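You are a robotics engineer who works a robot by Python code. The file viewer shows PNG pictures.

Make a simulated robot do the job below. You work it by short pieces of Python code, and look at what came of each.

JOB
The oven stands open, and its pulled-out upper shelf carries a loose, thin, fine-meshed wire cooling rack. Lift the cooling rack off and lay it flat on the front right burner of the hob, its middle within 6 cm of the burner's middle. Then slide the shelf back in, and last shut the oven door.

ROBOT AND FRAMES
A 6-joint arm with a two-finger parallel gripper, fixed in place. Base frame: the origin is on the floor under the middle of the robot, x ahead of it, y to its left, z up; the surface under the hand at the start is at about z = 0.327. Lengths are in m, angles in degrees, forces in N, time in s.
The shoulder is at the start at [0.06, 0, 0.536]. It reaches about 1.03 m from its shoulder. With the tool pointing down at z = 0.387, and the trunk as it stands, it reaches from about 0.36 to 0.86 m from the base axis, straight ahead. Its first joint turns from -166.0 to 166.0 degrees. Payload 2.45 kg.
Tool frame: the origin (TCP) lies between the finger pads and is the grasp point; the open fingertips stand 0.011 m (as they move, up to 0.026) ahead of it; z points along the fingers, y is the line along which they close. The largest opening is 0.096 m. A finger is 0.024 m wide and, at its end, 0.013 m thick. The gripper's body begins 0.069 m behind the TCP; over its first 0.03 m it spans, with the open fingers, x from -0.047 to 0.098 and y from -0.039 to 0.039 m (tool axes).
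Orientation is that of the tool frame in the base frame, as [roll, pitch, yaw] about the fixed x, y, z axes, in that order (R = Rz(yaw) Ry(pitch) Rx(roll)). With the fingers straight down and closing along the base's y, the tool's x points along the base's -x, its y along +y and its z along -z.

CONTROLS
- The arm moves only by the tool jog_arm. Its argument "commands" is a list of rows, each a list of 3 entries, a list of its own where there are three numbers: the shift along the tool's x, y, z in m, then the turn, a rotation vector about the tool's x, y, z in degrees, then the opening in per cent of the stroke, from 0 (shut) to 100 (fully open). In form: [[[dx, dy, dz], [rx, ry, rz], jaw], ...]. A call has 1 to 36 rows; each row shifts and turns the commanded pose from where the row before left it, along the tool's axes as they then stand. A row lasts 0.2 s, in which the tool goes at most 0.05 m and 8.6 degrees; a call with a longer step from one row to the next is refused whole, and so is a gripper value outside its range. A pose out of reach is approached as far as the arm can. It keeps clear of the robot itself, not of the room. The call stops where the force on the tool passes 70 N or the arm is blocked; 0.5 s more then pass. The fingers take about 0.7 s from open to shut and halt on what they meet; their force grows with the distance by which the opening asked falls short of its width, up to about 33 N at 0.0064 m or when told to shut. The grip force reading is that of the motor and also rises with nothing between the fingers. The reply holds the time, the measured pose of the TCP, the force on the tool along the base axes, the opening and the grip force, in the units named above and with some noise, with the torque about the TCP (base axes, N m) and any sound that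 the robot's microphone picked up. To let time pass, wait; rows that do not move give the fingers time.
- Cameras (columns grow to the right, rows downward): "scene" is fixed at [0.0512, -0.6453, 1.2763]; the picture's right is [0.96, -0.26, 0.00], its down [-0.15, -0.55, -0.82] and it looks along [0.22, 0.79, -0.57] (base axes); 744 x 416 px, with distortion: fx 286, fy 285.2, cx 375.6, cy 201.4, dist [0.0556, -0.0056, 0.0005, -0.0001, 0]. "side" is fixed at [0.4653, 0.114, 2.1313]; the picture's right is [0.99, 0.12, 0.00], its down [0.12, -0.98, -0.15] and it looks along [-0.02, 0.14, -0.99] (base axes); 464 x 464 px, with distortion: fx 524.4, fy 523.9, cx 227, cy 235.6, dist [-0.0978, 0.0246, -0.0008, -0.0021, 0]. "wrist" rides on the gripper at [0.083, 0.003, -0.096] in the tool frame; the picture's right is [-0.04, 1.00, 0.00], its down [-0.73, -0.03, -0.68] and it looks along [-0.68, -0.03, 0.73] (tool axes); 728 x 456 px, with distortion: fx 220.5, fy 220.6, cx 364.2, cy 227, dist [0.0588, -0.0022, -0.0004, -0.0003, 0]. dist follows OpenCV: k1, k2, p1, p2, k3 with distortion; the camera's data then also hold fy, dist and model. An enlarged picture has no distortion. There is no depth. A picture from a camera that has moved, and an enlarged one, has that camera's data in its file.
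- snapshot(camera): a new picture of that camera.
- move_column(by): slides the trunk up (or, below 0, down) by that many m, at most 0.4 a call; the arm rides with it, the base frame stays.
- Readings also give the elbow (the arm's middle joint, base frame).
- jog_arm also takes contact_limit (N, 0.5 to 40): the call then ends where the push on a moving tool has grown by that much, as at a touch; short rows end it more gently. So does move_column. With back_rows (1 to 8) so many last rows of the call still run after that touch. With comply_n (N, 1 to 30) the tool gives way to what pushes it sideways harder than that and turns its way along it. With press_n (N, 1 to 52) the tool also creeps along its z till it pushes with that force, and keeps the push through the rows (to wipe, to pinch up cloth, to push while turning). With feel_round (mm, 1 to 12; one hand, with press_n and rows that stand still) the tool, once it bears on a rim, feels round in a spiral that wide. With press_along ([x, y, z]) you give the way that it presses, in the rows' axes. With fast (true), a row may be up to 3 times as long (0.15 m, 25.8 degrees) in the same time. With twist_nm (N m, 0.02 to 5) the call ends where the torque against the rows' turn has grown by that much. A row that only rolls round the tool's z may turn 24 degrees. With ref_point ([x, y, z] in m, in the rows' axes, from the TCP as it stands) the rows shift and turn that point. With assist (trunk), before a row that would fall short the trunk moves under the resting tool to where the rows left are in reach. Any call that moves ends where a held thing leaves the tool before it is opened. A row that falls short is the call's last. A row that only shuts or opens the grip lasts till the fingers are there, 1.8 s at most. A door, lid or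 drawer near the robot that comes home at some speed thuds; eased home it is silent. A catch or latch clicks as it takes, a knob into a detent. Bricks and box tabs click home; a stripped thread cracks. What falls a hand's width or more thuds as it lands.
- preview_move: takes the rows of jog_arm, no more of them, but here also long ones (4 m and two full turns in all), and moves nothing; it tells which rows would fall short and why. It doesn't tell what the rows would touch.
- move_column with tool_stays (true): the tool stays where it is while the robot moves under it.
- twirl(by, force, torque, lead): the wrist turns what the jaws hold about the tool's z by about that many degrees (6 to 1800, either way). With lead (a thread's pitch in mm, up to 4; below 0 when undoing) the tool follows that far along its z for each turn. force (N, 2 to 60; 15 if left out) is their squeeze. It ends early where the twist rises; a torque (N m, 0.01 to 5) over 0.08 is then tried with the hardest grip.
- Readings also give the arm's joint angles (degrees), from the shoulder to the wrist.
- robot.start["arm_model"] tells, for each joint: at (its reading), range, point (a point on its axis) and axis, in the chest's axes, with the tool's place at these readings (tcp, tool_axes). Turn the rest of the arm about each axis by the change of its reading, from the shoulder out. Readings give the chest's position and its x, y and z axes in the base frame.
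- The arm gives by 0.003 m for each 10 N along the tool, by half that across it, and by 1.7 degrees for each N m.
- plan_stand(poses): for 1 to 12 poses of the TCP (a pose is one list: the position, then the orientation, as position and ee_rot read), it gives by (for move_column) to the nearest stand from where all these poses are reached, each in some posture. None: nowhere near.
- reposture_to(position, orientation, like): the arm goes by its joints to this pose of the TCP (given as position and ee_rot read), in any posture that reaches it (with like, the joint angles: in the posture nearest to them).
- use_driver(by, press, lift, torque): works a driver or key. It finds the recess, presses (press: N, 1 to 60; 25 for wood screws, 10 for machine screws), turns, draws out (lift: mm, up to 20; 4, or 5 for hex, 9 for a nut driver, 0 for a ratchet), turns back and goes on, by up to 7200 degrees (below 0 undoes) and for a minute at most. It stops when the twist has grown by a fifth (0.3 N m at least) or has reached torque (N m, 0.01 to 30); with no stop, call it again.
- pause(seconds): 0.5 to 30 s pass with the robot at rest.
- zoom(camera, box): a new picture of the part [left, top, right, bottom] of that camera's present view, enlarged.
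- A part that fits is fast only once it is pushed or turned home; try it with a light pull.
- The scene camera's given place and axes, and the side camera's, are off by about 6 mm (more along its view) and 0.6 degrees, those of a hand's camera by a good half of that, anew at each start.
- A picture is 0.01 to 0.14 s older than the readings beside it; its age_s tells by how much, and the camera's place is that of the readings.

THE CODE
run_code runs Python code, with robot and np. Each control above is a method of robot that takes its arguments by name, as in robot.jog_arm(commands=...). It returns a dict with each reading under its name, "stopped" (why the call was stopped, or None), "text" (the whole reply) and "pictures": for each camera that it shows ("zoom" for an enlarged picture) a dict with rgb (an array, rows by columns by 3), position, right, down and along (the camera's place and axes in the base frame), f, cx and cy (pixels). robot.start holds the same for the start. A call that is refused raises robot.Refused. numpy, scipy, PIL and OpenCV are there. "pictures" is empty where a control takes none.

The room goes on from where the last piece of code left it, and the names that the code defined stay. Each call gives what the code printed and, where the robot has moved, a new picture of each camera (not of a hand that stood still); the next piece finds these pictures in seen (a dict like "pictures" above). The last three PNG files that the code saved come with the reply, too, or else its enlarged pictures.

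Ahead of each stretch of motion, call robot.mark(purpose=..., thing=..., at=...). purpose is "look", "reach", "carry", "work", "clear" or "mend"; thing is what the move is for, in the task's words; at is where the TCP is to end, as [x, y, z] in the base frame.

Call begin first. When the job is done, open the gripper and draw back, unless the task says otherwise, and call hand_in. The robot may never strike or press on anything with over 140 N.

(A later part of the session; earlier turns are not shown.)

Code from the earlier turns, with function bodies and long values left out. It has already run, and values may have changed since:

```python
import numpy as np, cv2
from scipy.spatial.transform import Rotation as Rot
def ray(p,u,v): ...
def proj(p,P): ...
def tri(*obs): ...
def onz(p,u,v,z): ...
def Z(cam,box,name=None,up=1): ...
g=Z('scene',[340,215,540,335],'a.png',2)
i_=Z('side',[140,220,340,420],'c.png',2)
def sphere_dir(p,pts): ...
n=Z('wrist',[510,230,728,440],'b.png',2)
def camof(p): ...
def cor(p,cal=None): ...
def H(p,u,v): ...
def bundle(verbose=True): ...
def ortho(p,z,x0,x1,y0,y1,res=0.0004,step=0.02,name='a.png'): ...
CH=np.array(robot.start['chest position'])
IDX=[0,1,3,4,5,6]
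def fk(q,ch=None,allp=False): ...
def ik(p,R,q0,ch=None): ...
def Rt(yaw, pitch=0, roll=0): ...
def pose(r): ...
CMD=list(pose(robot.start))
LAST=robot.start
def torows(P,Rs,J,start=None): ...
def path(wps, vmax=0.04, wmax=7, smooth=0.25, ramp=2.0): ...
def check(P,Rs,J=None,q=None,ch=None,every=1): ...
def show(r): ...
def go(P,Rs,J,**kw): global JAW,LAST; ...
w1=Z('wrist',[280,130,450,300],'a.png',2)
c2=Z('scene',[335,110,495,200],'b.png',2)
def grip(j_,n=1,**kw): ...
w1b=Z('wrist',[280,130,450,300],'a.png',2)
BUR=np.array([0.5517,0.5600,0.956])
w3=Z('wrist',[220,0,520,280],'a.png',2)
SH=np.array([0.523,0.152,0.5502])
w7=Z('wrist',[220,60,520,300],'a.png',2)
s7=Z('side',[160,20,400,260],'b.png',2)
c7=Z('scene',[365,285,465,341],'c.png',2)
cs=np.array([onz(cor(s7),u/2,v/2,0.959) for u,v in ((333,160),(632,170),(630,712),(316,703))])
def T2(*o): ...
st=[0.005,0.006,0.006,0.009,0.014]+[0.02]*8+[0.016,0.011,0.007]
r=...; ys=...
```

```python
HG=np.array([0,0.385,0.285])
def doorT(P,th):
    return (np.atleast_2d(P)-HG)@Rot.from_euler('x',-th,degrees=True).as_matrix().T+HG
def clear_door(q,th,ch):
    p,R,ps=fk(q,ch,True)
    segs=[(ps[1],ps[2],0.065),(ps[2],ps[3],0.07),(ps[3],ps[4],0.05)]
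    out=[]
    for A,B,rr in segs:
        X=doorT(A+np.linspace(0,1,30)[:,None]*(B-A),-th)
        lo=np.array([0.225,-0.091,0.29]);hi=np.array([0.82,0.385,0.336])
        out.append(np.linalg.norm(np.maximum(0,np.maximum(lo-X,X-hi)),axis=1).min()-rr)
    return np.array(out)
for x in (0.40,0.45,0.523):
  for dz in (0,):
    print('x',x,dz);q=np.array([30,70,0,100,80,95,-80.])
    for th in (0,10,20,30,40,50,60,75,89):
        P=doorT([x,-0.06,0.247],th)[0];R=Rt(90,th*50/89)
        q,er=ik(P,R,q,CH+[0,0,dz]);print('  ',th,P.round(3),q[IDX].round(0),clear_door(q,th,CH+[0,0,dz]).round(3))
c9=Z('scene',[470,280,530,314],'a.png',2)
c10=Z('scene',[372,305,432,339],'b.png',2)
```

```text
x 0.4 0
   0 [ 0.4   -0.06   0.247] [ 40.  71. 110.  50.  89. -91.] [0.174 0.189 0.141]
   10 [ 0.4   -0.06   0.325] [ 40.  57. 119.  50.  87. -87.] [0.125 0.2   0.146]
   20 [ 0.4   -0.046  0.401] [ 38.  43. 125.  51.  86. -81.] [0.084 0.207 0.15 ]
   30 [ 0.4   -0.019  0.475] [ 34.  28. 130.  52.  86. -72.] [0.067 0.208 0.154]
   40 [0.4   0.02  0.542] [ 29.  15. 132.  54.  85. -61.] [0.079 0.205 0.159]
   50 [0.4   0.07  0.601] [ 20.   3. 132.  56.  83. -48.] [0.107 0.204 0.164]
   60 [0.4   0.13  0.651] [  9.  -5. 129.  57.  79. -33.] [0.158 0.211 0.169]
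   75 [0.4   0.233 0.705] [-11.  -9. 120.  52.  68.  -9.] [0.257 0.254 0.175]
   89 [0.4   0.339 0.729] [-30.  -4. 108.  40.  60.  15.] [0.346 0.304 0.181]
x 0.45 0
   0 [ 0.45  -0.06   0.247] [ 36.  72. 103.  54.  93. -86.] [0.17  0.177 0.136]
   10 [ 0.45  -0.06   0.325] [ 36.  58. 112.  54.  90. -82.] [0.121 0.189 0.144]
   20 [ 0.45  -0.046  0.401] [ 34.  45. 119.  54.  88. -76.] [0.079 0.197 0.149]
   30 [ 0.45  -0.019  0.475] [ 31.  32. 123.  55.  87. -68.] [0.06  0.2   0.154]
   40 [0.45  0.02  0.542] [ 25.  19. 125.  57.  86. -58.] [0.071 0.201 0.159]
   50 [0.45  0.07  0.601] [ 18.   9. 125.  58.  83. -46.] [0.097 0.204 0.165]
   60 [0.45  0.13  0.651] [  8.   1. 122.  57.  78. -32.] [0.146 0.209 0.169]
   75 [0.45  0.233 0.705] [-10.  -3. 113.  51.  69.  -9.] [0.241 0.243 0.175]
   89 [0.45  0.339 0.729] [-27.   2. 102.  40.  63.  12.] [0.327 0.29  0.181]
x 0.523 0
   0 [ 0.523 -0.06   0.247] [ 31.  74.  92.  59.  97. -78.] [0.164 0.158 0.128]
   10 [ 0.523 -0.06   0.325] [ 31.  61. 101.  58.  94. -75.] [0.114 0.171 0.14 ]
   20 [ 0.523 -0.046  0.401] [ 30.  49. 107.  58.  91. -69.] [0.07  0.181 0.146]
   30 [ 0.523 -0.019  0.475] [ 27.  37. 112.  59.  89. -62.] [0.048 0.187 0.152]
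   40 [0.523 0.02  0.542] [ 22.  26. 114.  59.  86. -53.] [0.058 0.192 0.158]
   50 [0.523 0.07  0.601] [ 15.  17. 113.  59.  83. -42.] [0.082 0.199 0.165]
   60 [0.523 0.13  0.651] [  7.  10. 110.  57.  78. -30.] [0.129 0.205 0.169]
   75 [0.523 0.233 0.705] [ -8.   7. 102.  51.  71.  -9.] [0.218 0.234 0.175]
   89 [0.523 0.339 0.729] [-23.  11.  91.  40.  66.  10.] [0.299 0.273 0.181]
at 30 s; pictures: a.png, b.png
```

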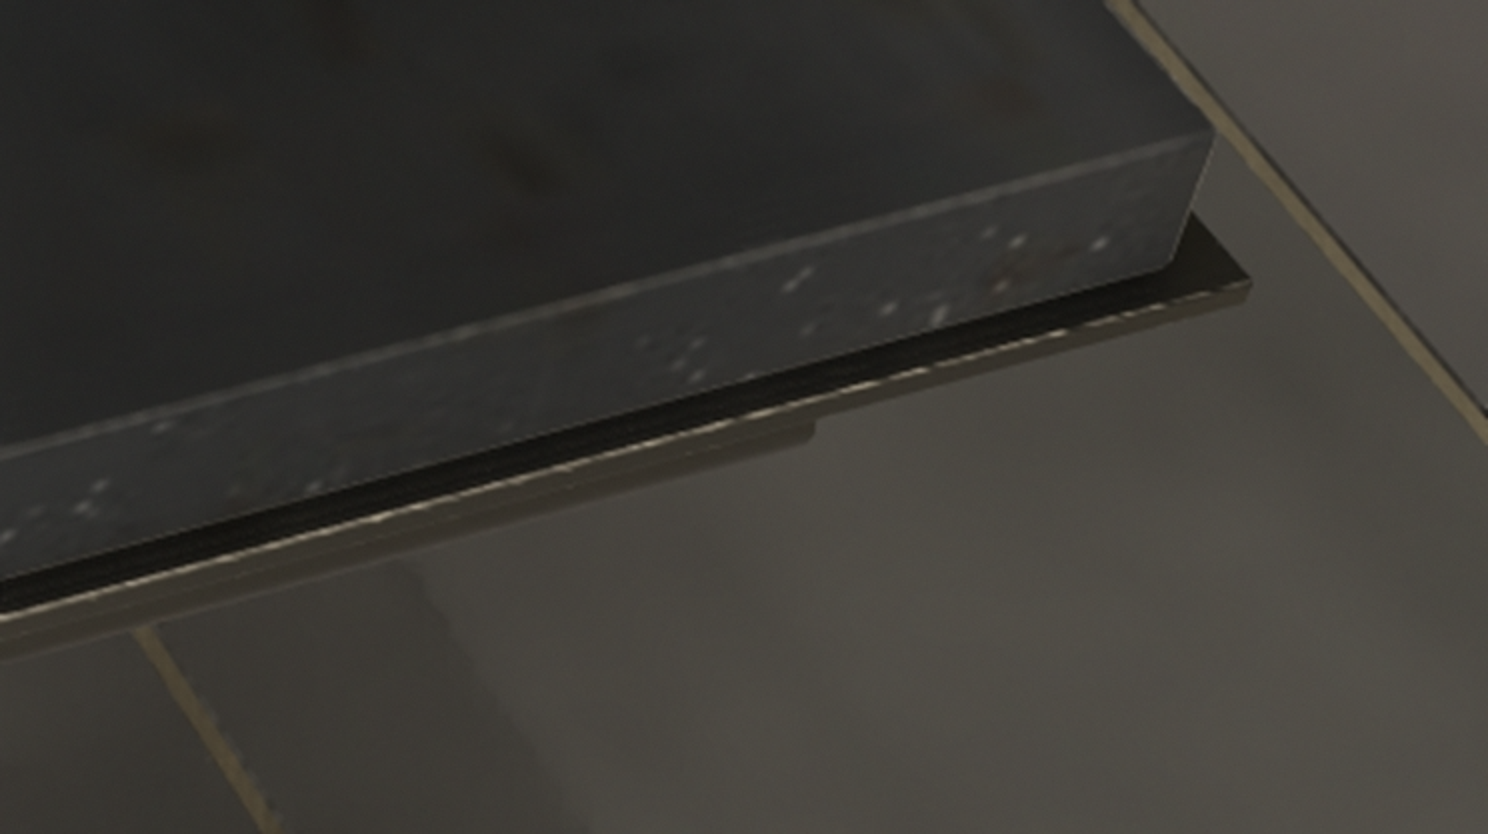

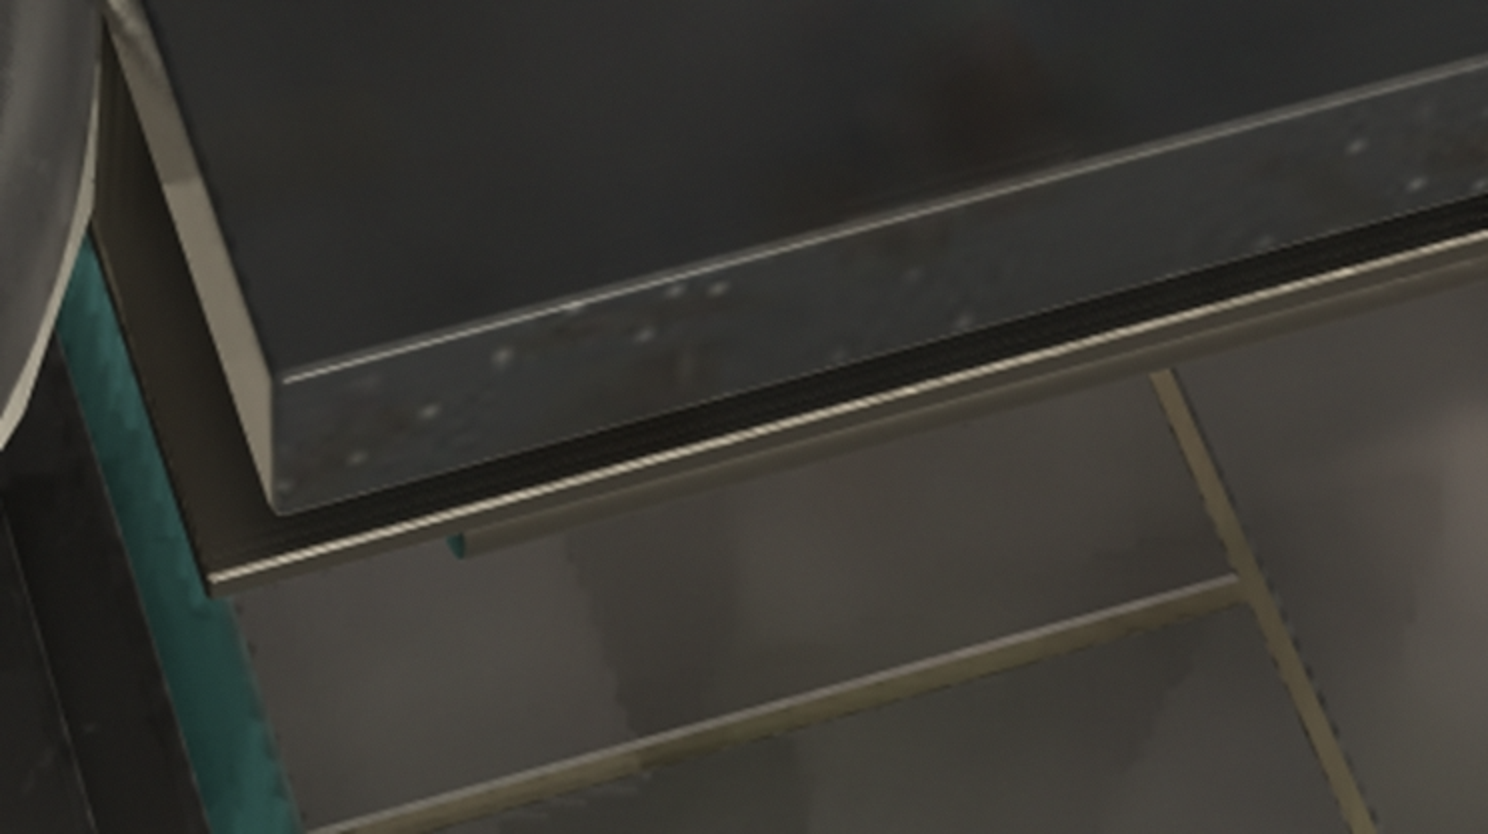

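```python
CMD[:]=[np.array([0.523,0.4078,0.5502]),Rt(90)]
XH=0.47
robot.mark(purpose='reach',thing='oven door handle',at=[XH,-0.06,0.245])
pl=path([([0.523,0.30,0.55],Rt(90),0),([0.48,-0.125,0.43],Rt(90),33),([XH,-0.155,0.35],Rt(90),33),([XH,-0.14,0.245],Rt(90),33)],vmax=0.042,ramp=2)
q=np.array(LAST['joint angles'])
for p,R in zip(pl[0],pl[1]):
    q,_=ik(p,R,q);print(p.round(3),q[IDX].round(0),clear_door(q,0,CH).round(3))
pv=robot.preview_move(commands=torows(*pl))['text'];print(pv)
if 'every row' in pv:
    r=go(*pl)
    w9=Z('wrist',[220,0,520,300],'a.png',2)
    c11=Z('scene',[380,270,530,355],'b.png',2)
    c12=Z('scene',[335,140,515,250],'c.png',2)
```

```text
[0.523 0.398 0.55 ] [-21.  34. 116. 108.  80. -61.] [0.193 0.368 0.164]
[0.523 0.367 0.55 ] [-17.  33. 117. 105.  81. -61.] [0.193 0.371 0.164]
[0.523 0.325 0.55 ] [-13.  32. 119. 101.  84. -62.] [0.193 0.373 0.164]
[0.521 0.285 0.545] [ -8.  32. 121.  97.  86. -63.] [0.193 0.371 0.159]
[0.517 0.245 0.535] [ -3.  32. 122.  93.  89. -65.] [0.193 0.365 0.149]
[0.513 0.205 0.523] [  2.  34. 123.  88.  91. -67.] [0.193 0.357 0.137]
[0.509 0.165 0.512] [  7.  35. 123.  83.  93. -68.] [0.193 0.348 0.126]
[0.505 0.126 0.501] [ 12.  37. 123.  79.  94. -70.] [0.193 0.339 0.115]
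[0.501 0.087 0.49 ] [ 17.  38. 121.  74.  96. -71.] [0.193 0.329 0.11 ]
[0.497 0.047 0.479] [ 22.  40. 119.  69.  97. -71.] [0.193 0.321 0.115]
[0.493 0.007 0.467] [ 26.  43. 117.  65.  99. -72.] [0.193 0.315 0.13 ]
[ 0.489 -0.032  0.456] [ 31.  45. 114.  61. 101. -72.] [0.193 0.312 0.153]
[ 0.485 -0.072  0.445] [ 35.  48. 110.  57. 102. -72.] [0.193 0.31  0.18 ]
[ 0.481 -0.109  0.43 ] [ 38.  51. 106.  54. 104. -71.] [0.193 0.308 0.208]
[ 0.477 -0.134  0.403] [ 41.  55. 103.  52. 104. -72.] [0.193 0.297 0.223]
[ 0.472 -0.147  0.366] [ 42.  60. 100.  50. 104. -74.] [0.191 0.279 0.227]
[ 0.47  -0.151  0.326] [ 42.  65.  97.  49. 102. -76.] [0.186 0.258 0.222]
[ 0.47  -0.146  0.286] [ 42.  70.  94.  49. 101. -78.] [0.178 0.233 0.212]
[ 0.47  -0.141  0.255] [ 42.  73.  92.  49. 100. -79.] [0.169 0.215 0.204]
[ 0.47  -0.14   0.245] [ 42.  75.  91.  49.  99. -79.] [0.166 0.209 0.202]
every row is in reach
stop: None | t 34.8 p [ 0.4698 -0.1421  0.2462] dp [-0.0002 -0.0021  0.0012] drot [ 0.2 -0.  -0.1] F [0.1, 0.0, 0.8] T [-0.02, -0.03, 0.01] w 0.031 0.0 q [41.5, 74.8, 0.0, 90.6, 49.6, 99.7, -79.0] chest 0.5349
    ["joints allow a turn about the tool's z of: [250.0, -90.0]"]
at 35 s; pictures: scene, wrist, side, a.png, b.png, c.png
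```

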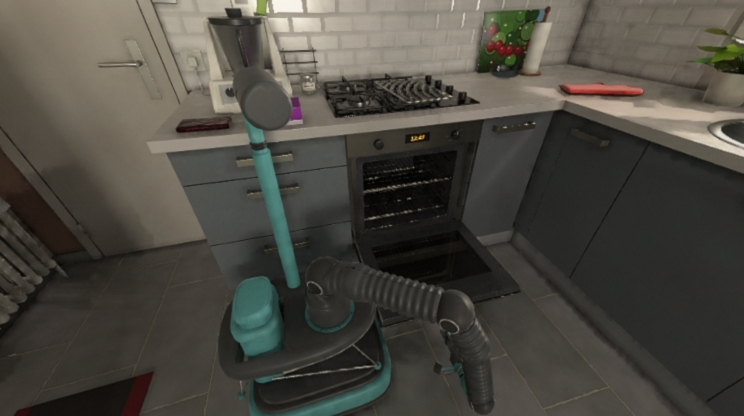

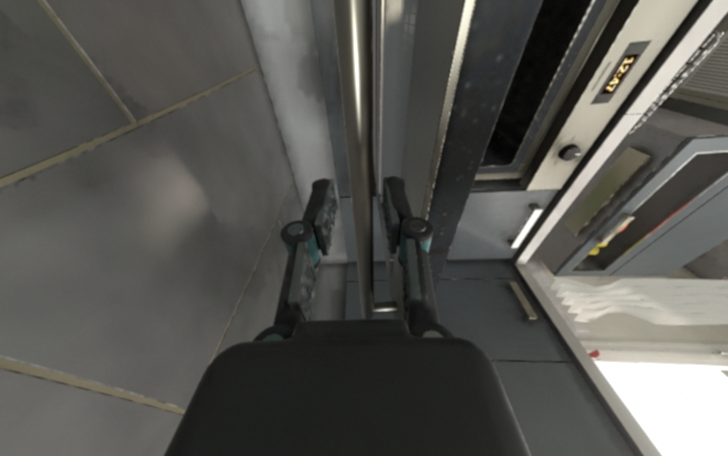

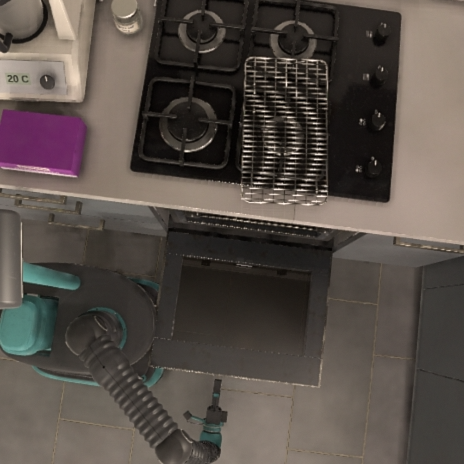

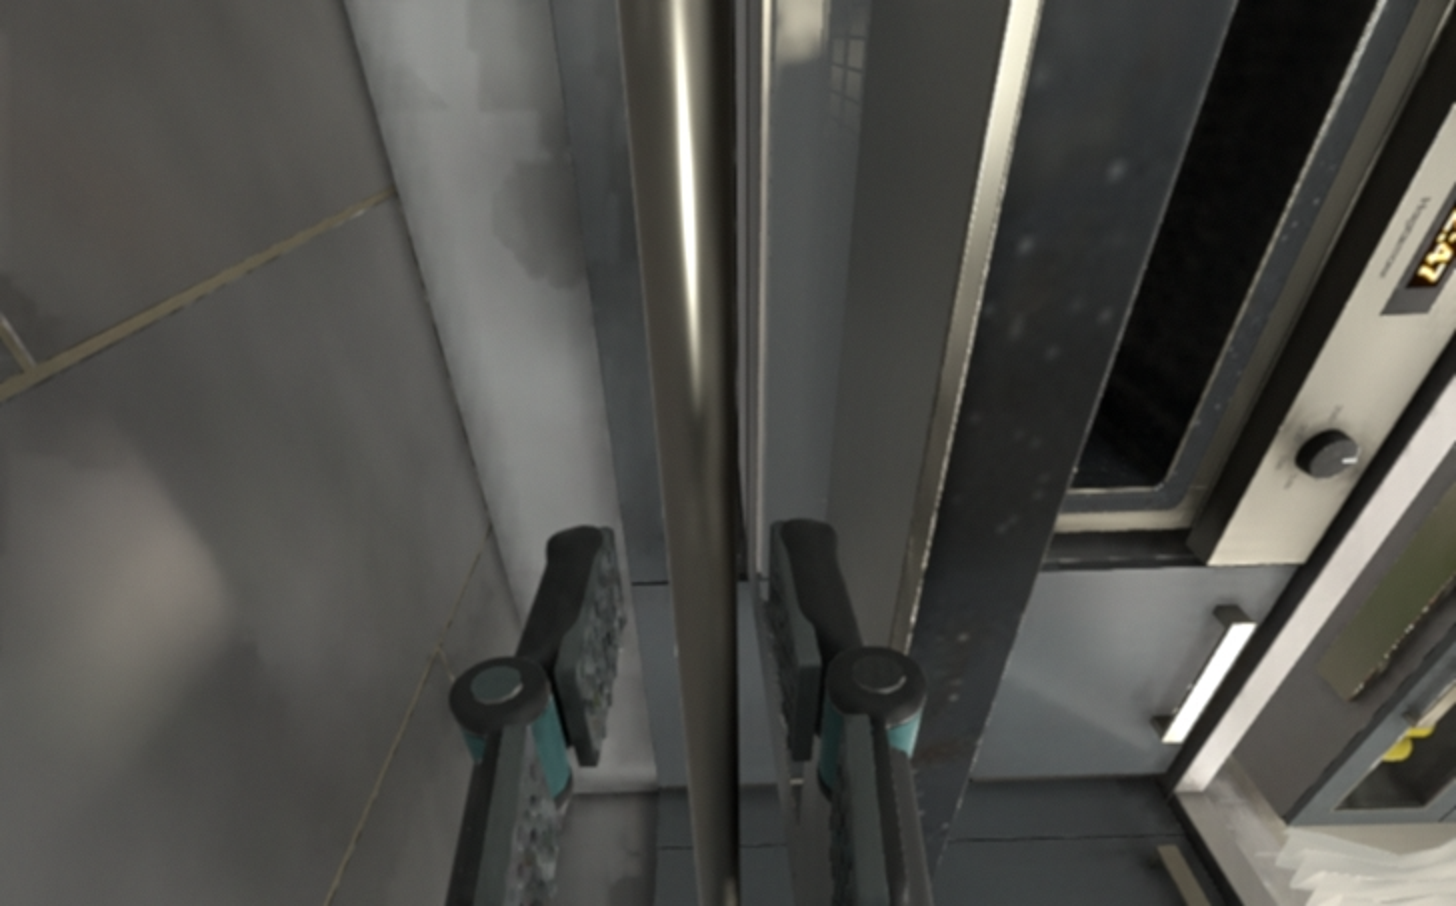

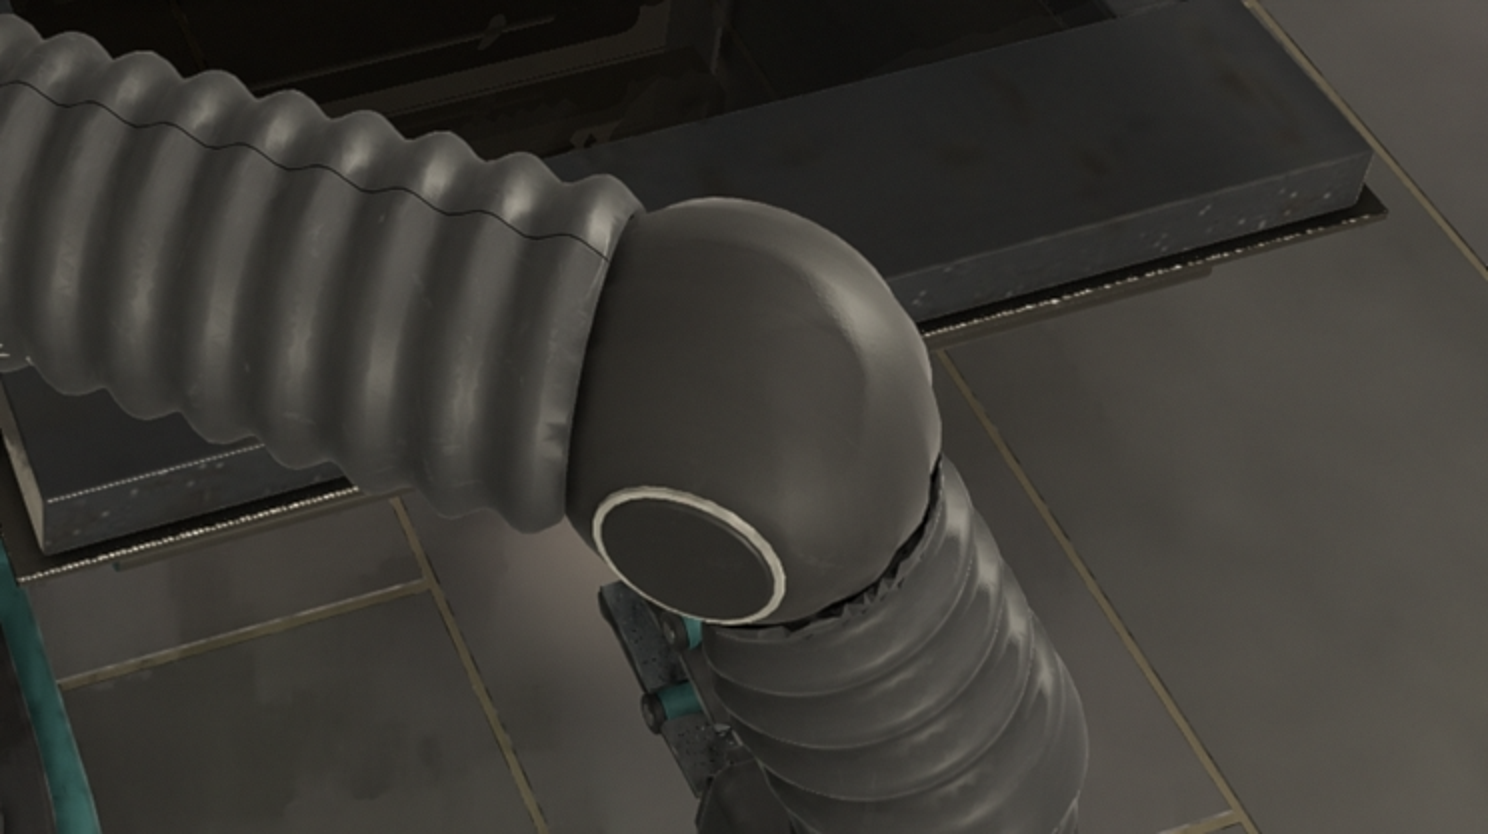

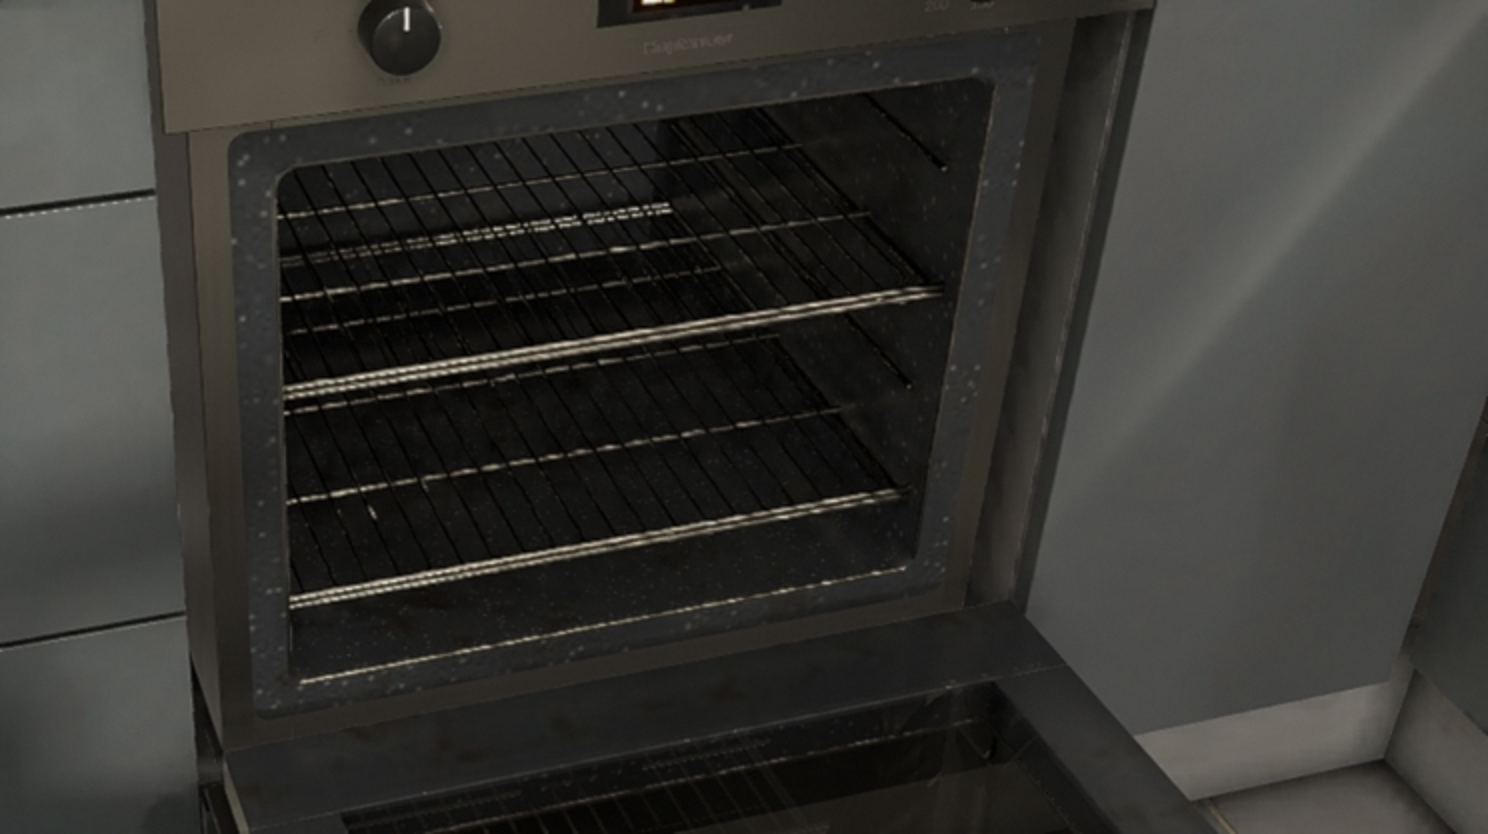

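```python
def yzline(p,u,v):
    o,d=ray(cor(p),u/2-.25,v/2-.25);return o[1:],d[1:]/np.linalg.norm(d[1:])
def zat(p,u,v,y):
    o,d=yzline(p,u,v);return round(o[1]+d[1]/d[0]*(y-o[0]),4)
print('bar low',zat(w9,617,0,-0.055),zat(w9,658,450,-0.055),zat(w9,699,900,-0.055))
print('bar top',zat(w9,736,0,-0.055),zat(w9,738,600,-0.055),zat(w9,740,900,-0.055))
print('door edge low',zat(w9,1009,0,-0.09),zat(w9,893,645,-0.09),'top of plate',zat(w9,1041,0,-0.09),'inner',zat(w9,1234,0,-0.085))
print('door rear low',zat(w9,772,10,0.385),zat(w9,762,10,0.385),zat(w9,748,10,0.378),zat(w9,738,10,0.378))
print('scene tangent',[zat(c10,462,559,y) for y in (-0.06,-0.063)],zat(c9,810,441,-0.063))
for z in (0.315,0.32,0.325): print('rear inner corners',onz(cor(c12),224/2,750/2,z),onz(cor(c12),1010/2,600/2,z))
print(T2((c12,1010,600),(i_,878,142)),T2((c12,224,750),(i_,134,50)))
print('panel',T2((c12,1151,9),(w9,1209,565),(w1,1243,502),(w7,1089,718)))
w10=Z('wrist',[330,140,430,203],'a.png',2)
c13=Z('scene',[335,215,395,275],'b.png',2)
s13=Z('side',[145,205,205,265],'c.png',2)
```

```text
bar low 0.2343 0.234 0.2334
bar top 0.2566 0.2554 0.2544
door edge low 0.2968 0.2974 top of plate 0.3017 inner 0.3338
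door rear low 0.2939 0.2874 0.2781 0.2717
scene tangent [np.float64(0.2338), np.float64(0.2391)] 0.2388
rear inner corners [0.2387 0.3821 0.315 ] [0.8082 0.3788 0.315 ]
rear inner corners [0.2377 0.3768 0.32  ] [0.8043 0.3735 0.32  ]
rear inner corners [0.2367 0.3714 0.325 ] [0.8004 0.3681 0.325 ]
(array([0.8063, 0.3786, 0.3162]), [0.001, 0.001]) (array([0.2344, 0.3772, 0.3215]), [0.0031, 0.0031])
panel (array([0.8177, 0.3753, 0.7619]), [0.0007, 0.001, 0.0001, 0.0006])
at 35 s; pictures: a.png, b.png, c.png
```

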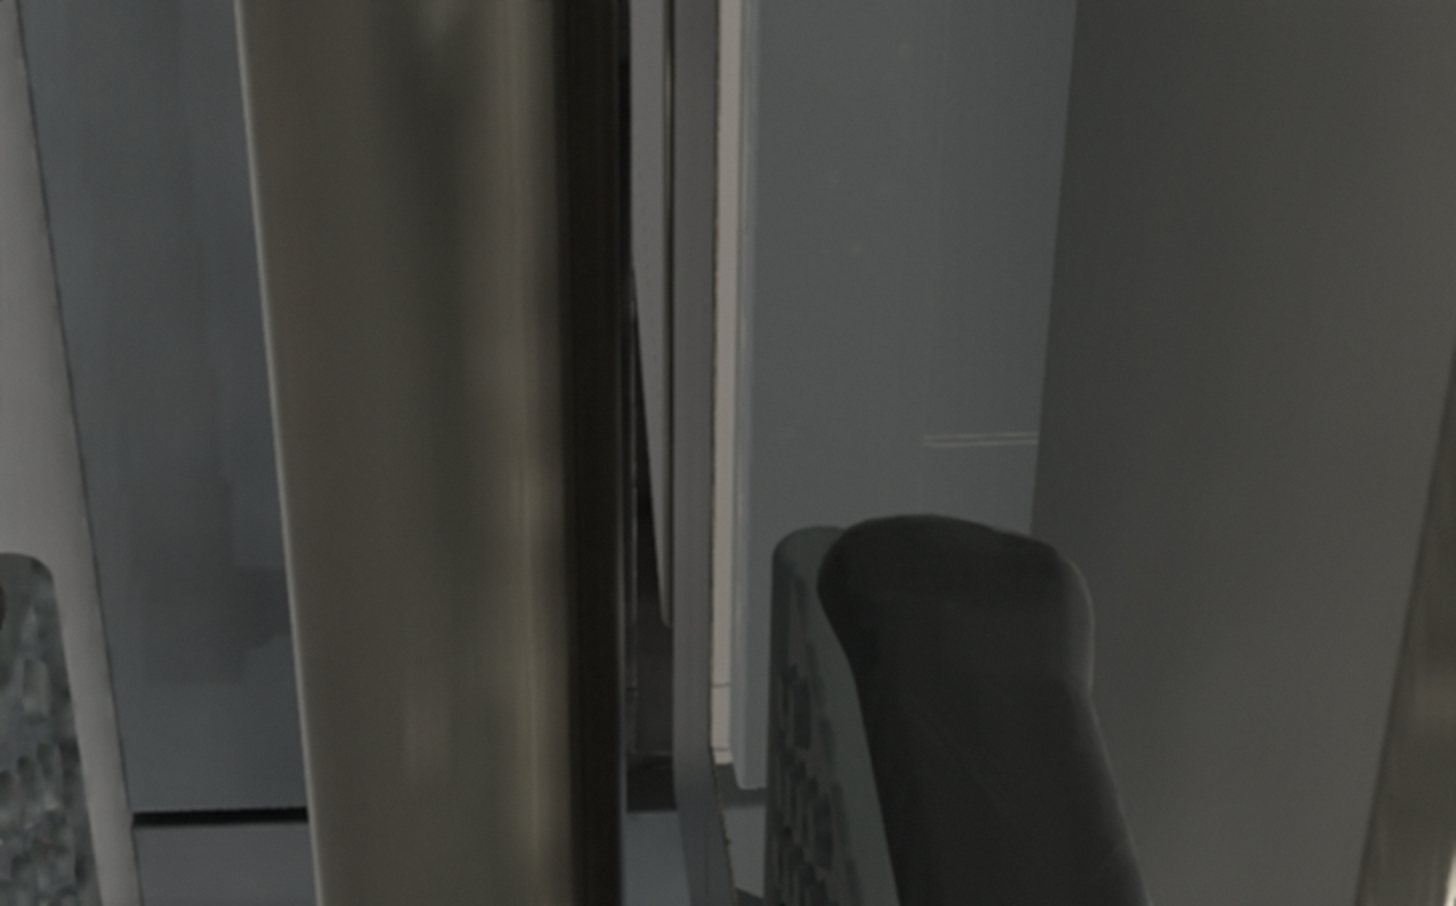

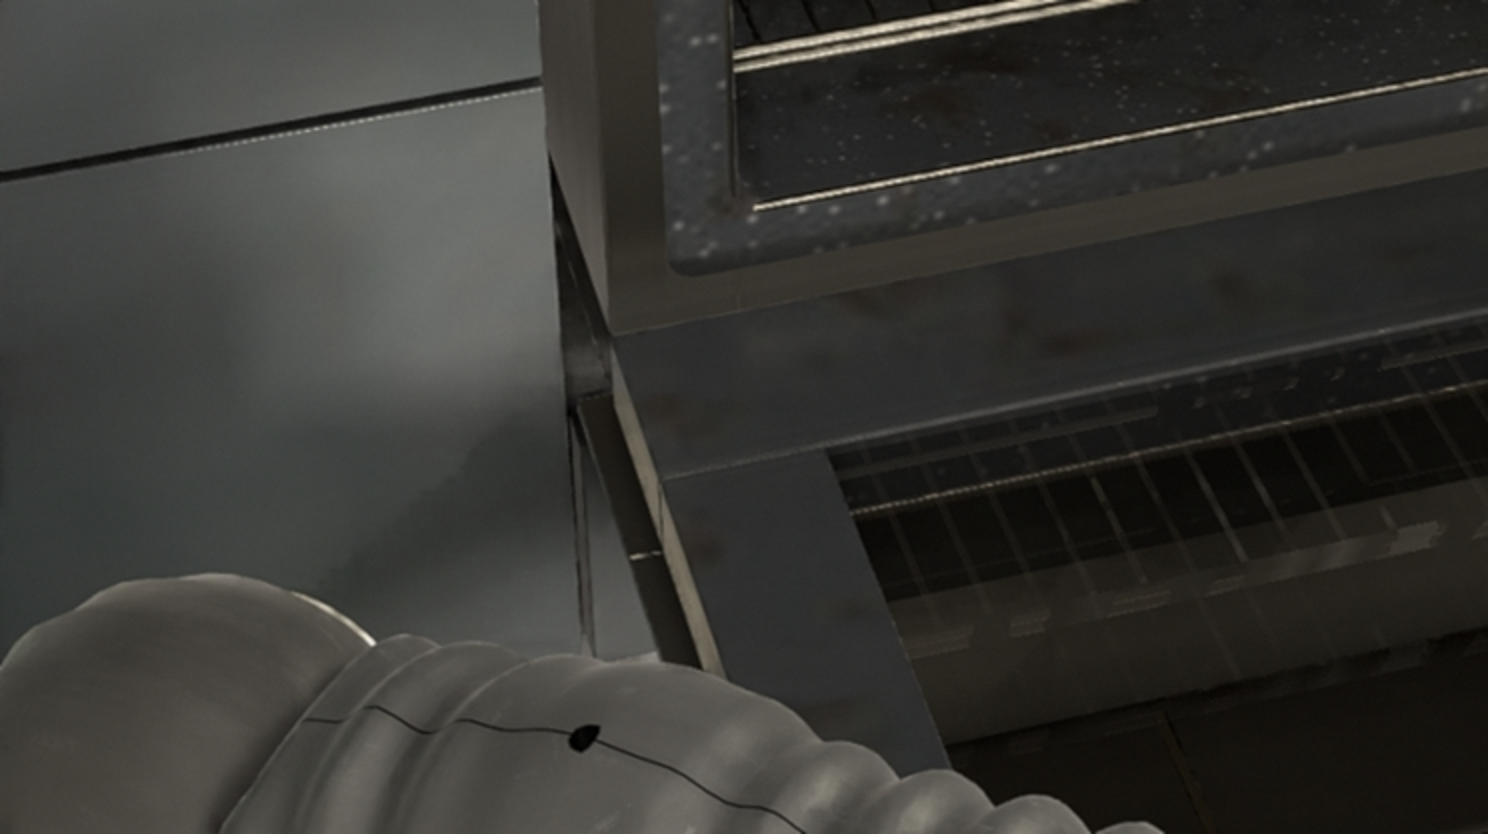

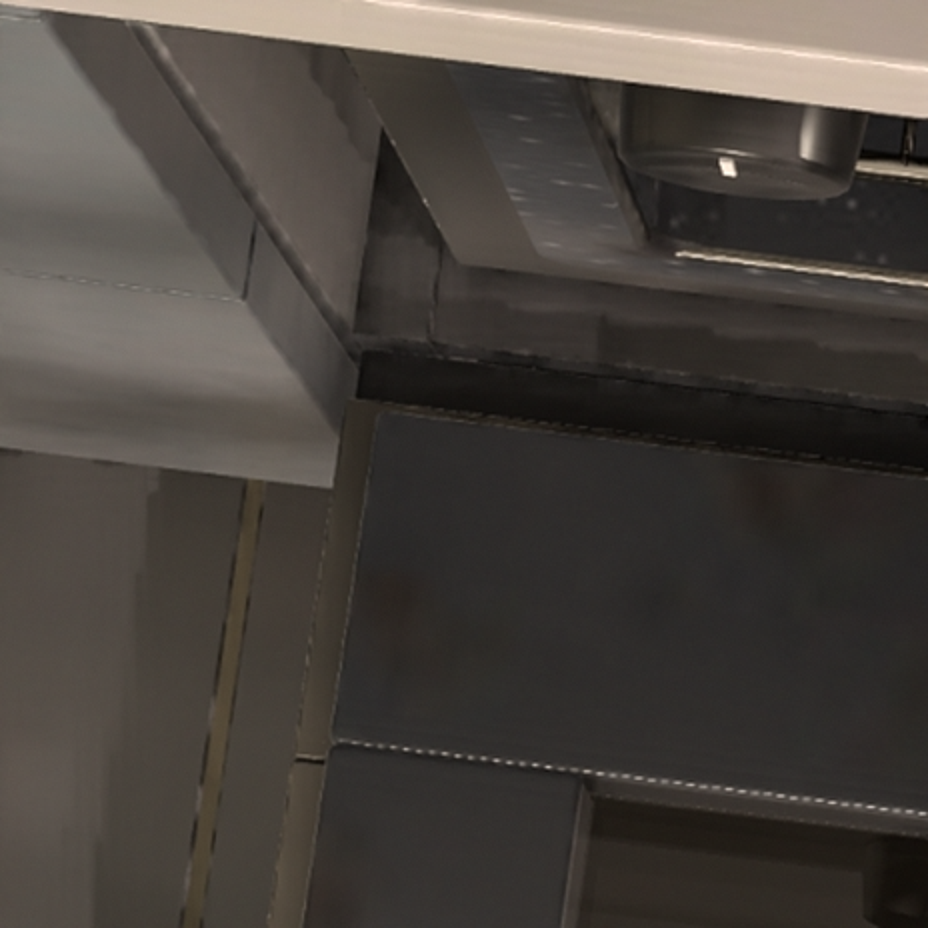

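```python
HG=np.array([0,0.381,0.286]);BAR=np.array([XH,-0.0538,0.245])
robot.mark(purpose='reach',thing='oven door handle',at=[XH,-0.053,0.245])
r=go(*path([([XH,-0.053,0.2445],Rt(90),36)],vmax=0.018,ramp=2))
if not r['stopped'] and np.linalg.norm(r['wrist_force'])<4:
    r=grip(18)
w11=Z('wrist',[280,130,450,300],'a.png',2)
```

```text
stop: None | t 36.5 p [ 0.4698 -0.0526  0.2446] dp [-0.0002  0.0004  0.0001] drot [ 0.1 -0.  -0.1] F [-0.1, 0.1, 0.5] T [0.0, 0.04, 0.01] w 0.0338 0.0 q [33.8, 72.7, 0.0, 100.5, 56.4, 93.8, -84.4] chest 0.5349
    ["joints allow a turn about the tool's z of: [250.0, -80.0]"]
stop: None | t 37.5 p [ 0.4698 -0.0527  0.2448] dp [-0.0002  0.0003  0.0003] drot [ 0.1 -0.  -0.2] F [0.0, 0.0, 0.5] T [0.02, -0.04, -0.02] w 0.0208 16.2 q [33.8, 72.7, 0.0, 100.5, 56.4, 93.8, -84.4] chest 0.5349
    ['mean force: [-0.29, 0.02, 0.7]', "joints allow a turn about the tool's z of: [250.0, -80.0]"]
at 38 s; pictures: scene, wrist, side, a.png
```

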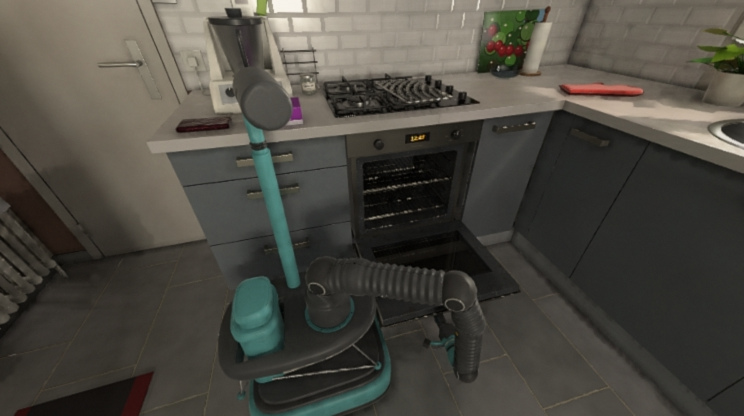

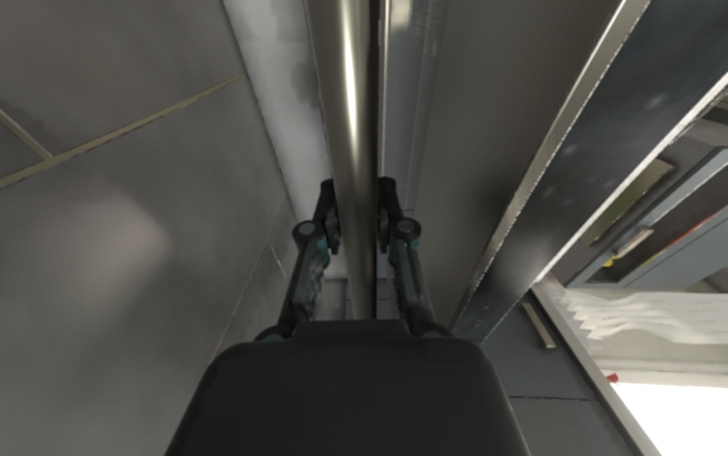

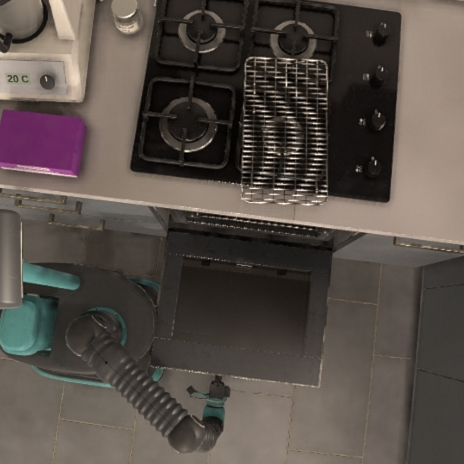

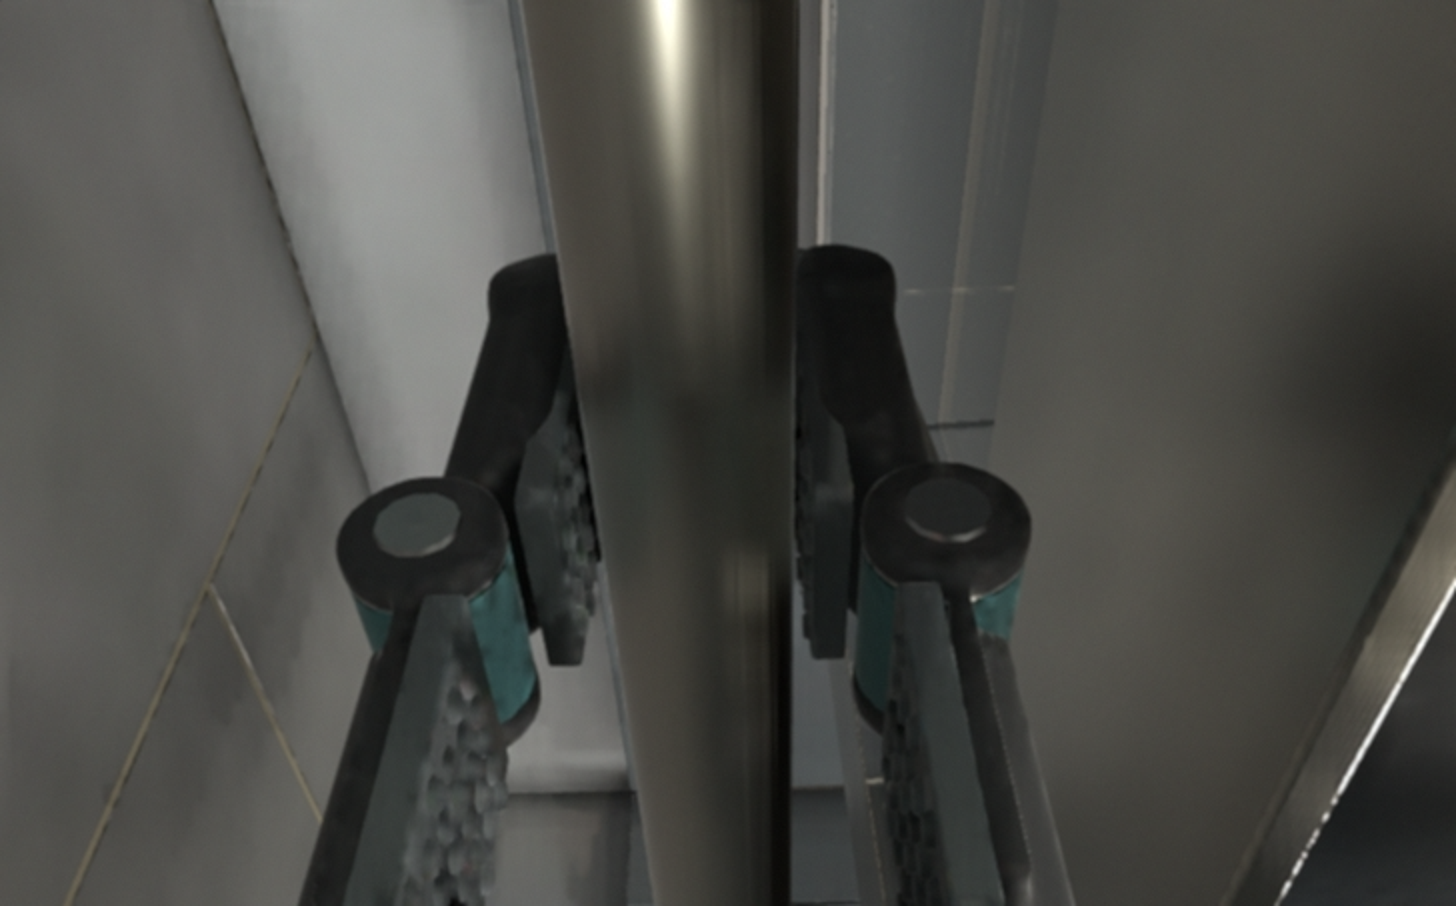

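```python
B0=np.array([XH,-0.0538,0.2445])
def dpose(th):
    pit=th*50/88;R=Rt(90,pit)
    off=-0.0008+0.011*np.radians(th-pit)*0.7
    return doorT(B0,th)[0]-off*R[:,2],R
def arc(ths,j_=18):
    PR=[dpose(t) for t in ths];return [p for p,_ in PR],[R for _,R in PR],[j_]*len(ths)
print(dpose(0)[0],dpose(88)[0])
print(robot.preview_move(commands=torows(*arc(np.linspace(3,88,30))))['text'])
robot.mark(purpose='work',thing='oven door',at=dpose(88)[0].tolist())
ths=np.cumsum([0.7,1.5,2.3]+[3]*10+[2.3,1.2]);print(ths[-1])
r=go(*arc(ths))
w12=Z('wrist',[280,130,450,300],'a.png',2)
```

```text
[ 0.47   -0.053   0.2445] [0.47   0.3216 0.7224]
every row is in reach
38.0
stop: None | t 40.9 p [0.4706 0.0118 0.5216] dp [0.0006 0.0003 0.0001] drot [-0.11  0.1  -0.2 ] F [5.0, 1.9, -15.7] T [-0.08, -0.1, 0.05] w 0.0208 17.6 q [25.4, 23.9, 0.0, 122.0, 57.5, 85.1, -59.5] chest 0.5348
    ["joints allow a turn about the tool's z of: [230.0, -110.0]"]
at 41 s; pictures: scene, wrist, side, a.png
```

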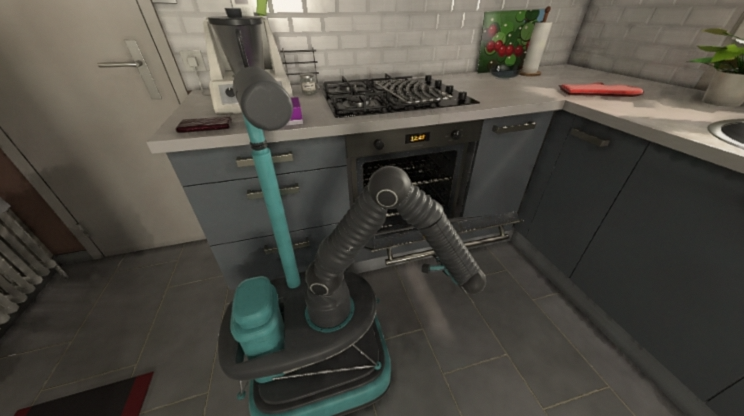

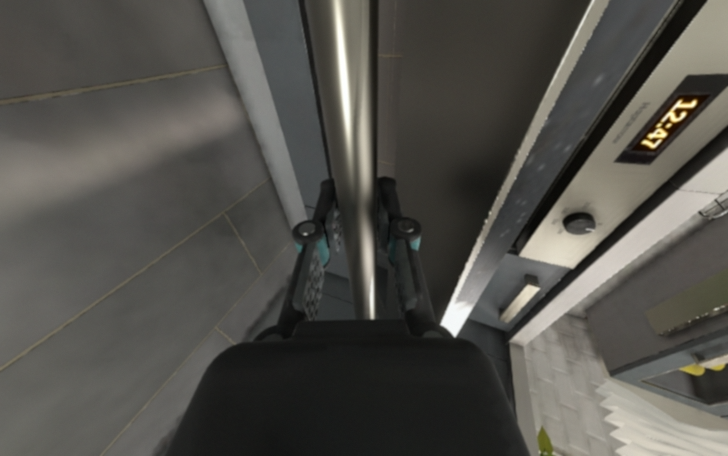

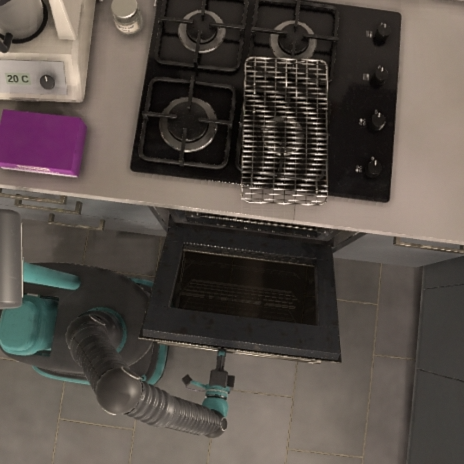

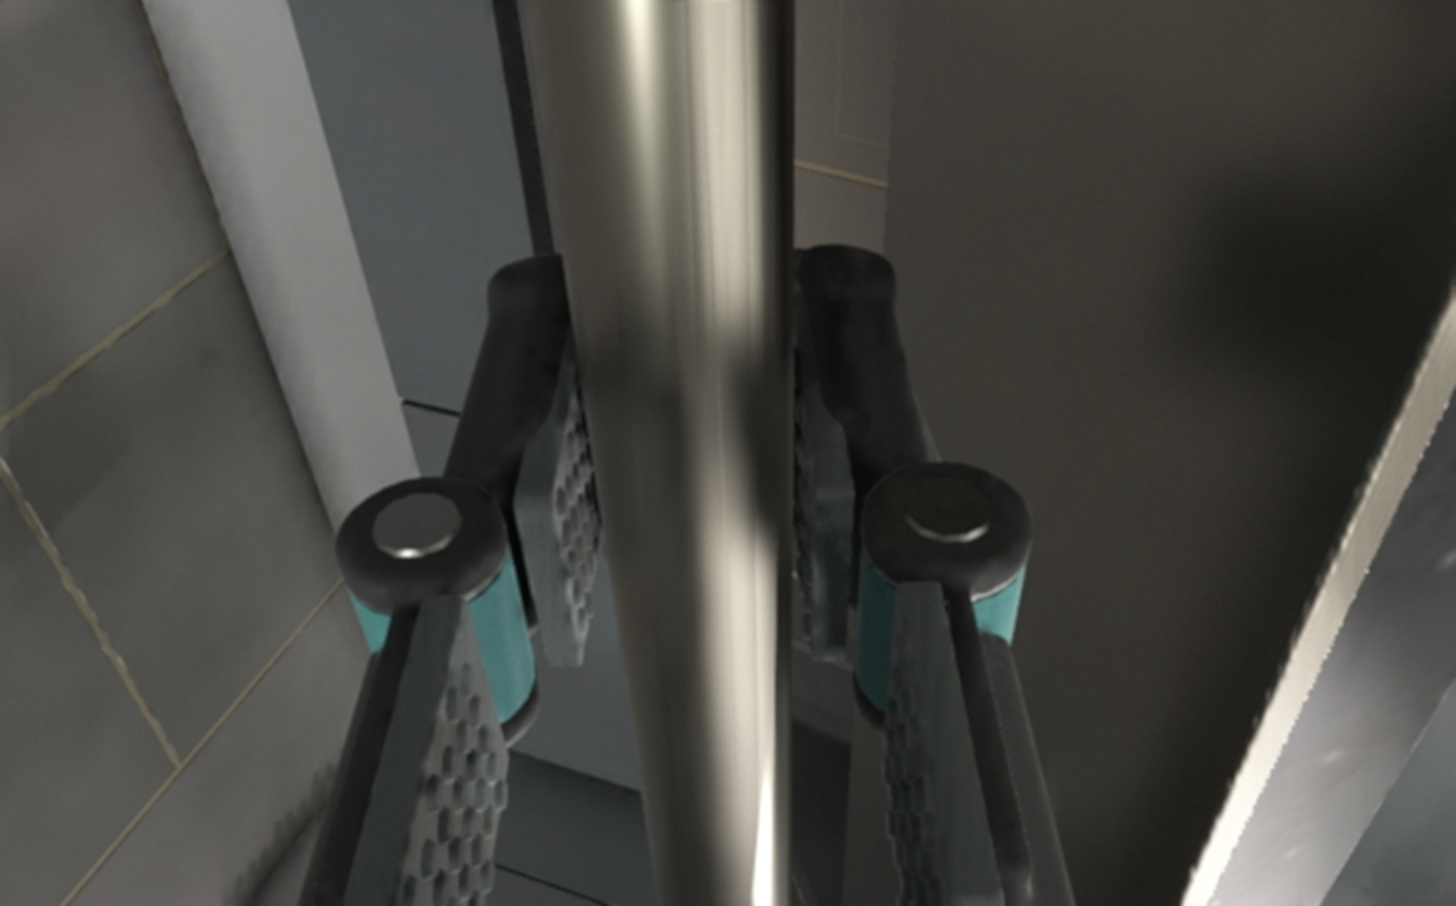

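```python
def bar_in_tool(p,r_,e):
    pp,RR=pose(r_);out=[]
    for (u1,u2,v) in e:
        o,d1=ray(cor(p),u1/2,v/2);_,d2=ray(cor(p),u2/2,v/2)
        o=RR.T@(o-pp);d1=RR.T@d1;d2=RR.T@d2
        a1=np.arctan2(d1[1],d1[2]);a2=np.arctan2(d2[1],d2[2]);D=0.011/np.sin((a2-a1)/2)
        out.append([o[1]+D*np.sin((a1+a2)/2),o[2]+D*np.cos((a1+a2)/2)])
    return np.array(out)
print(bar_in_tool(w12,LAST,[(534,795,0),(660,789,900)]))
def dpose(th):
    pit=th*50/88;R=Rt(90,pit)
    off=0.0014-0.003*(th-38)/50
    return doorT(B0,th)[0]-off*R[:,2],R
ths=38+np.cumsum([1,2.2]+[3]*12+[2.4,1.8,1.1,0.5]);print(ths[-1])
r=go(*arc(ths))
w13=Z('wrist',[280,130,450,300],'a.png',2)
c14=Z('scene',[335,110,515,260],'b.png',2)
s14=Z('side',[140,180,360,400],'c.png',2)
```

```text
[[0.0001 0.008 ]
 [0.0001 0.0084]]
83.0
stop: None | t 44.8 p [0.4693 0.287  0.7165] dp [-0.0007 -0.0007  0.005 ] drot [-0.34 -0.1  -0.1 ] F [7.2, 3.9, -1.7] T [-0.26, 0.03, -0.2] w 0.0208 17.6 q [-18.4, 1.7, 0.0, 105.0, 44.9, 65.3, 1.8] chest 0.5349
    ["joints allow a turn about the tool's z of: [170.0, -170.0]"]
at 45 s; pictures: scene, wrist, side, a.png, b.png, c.png
```

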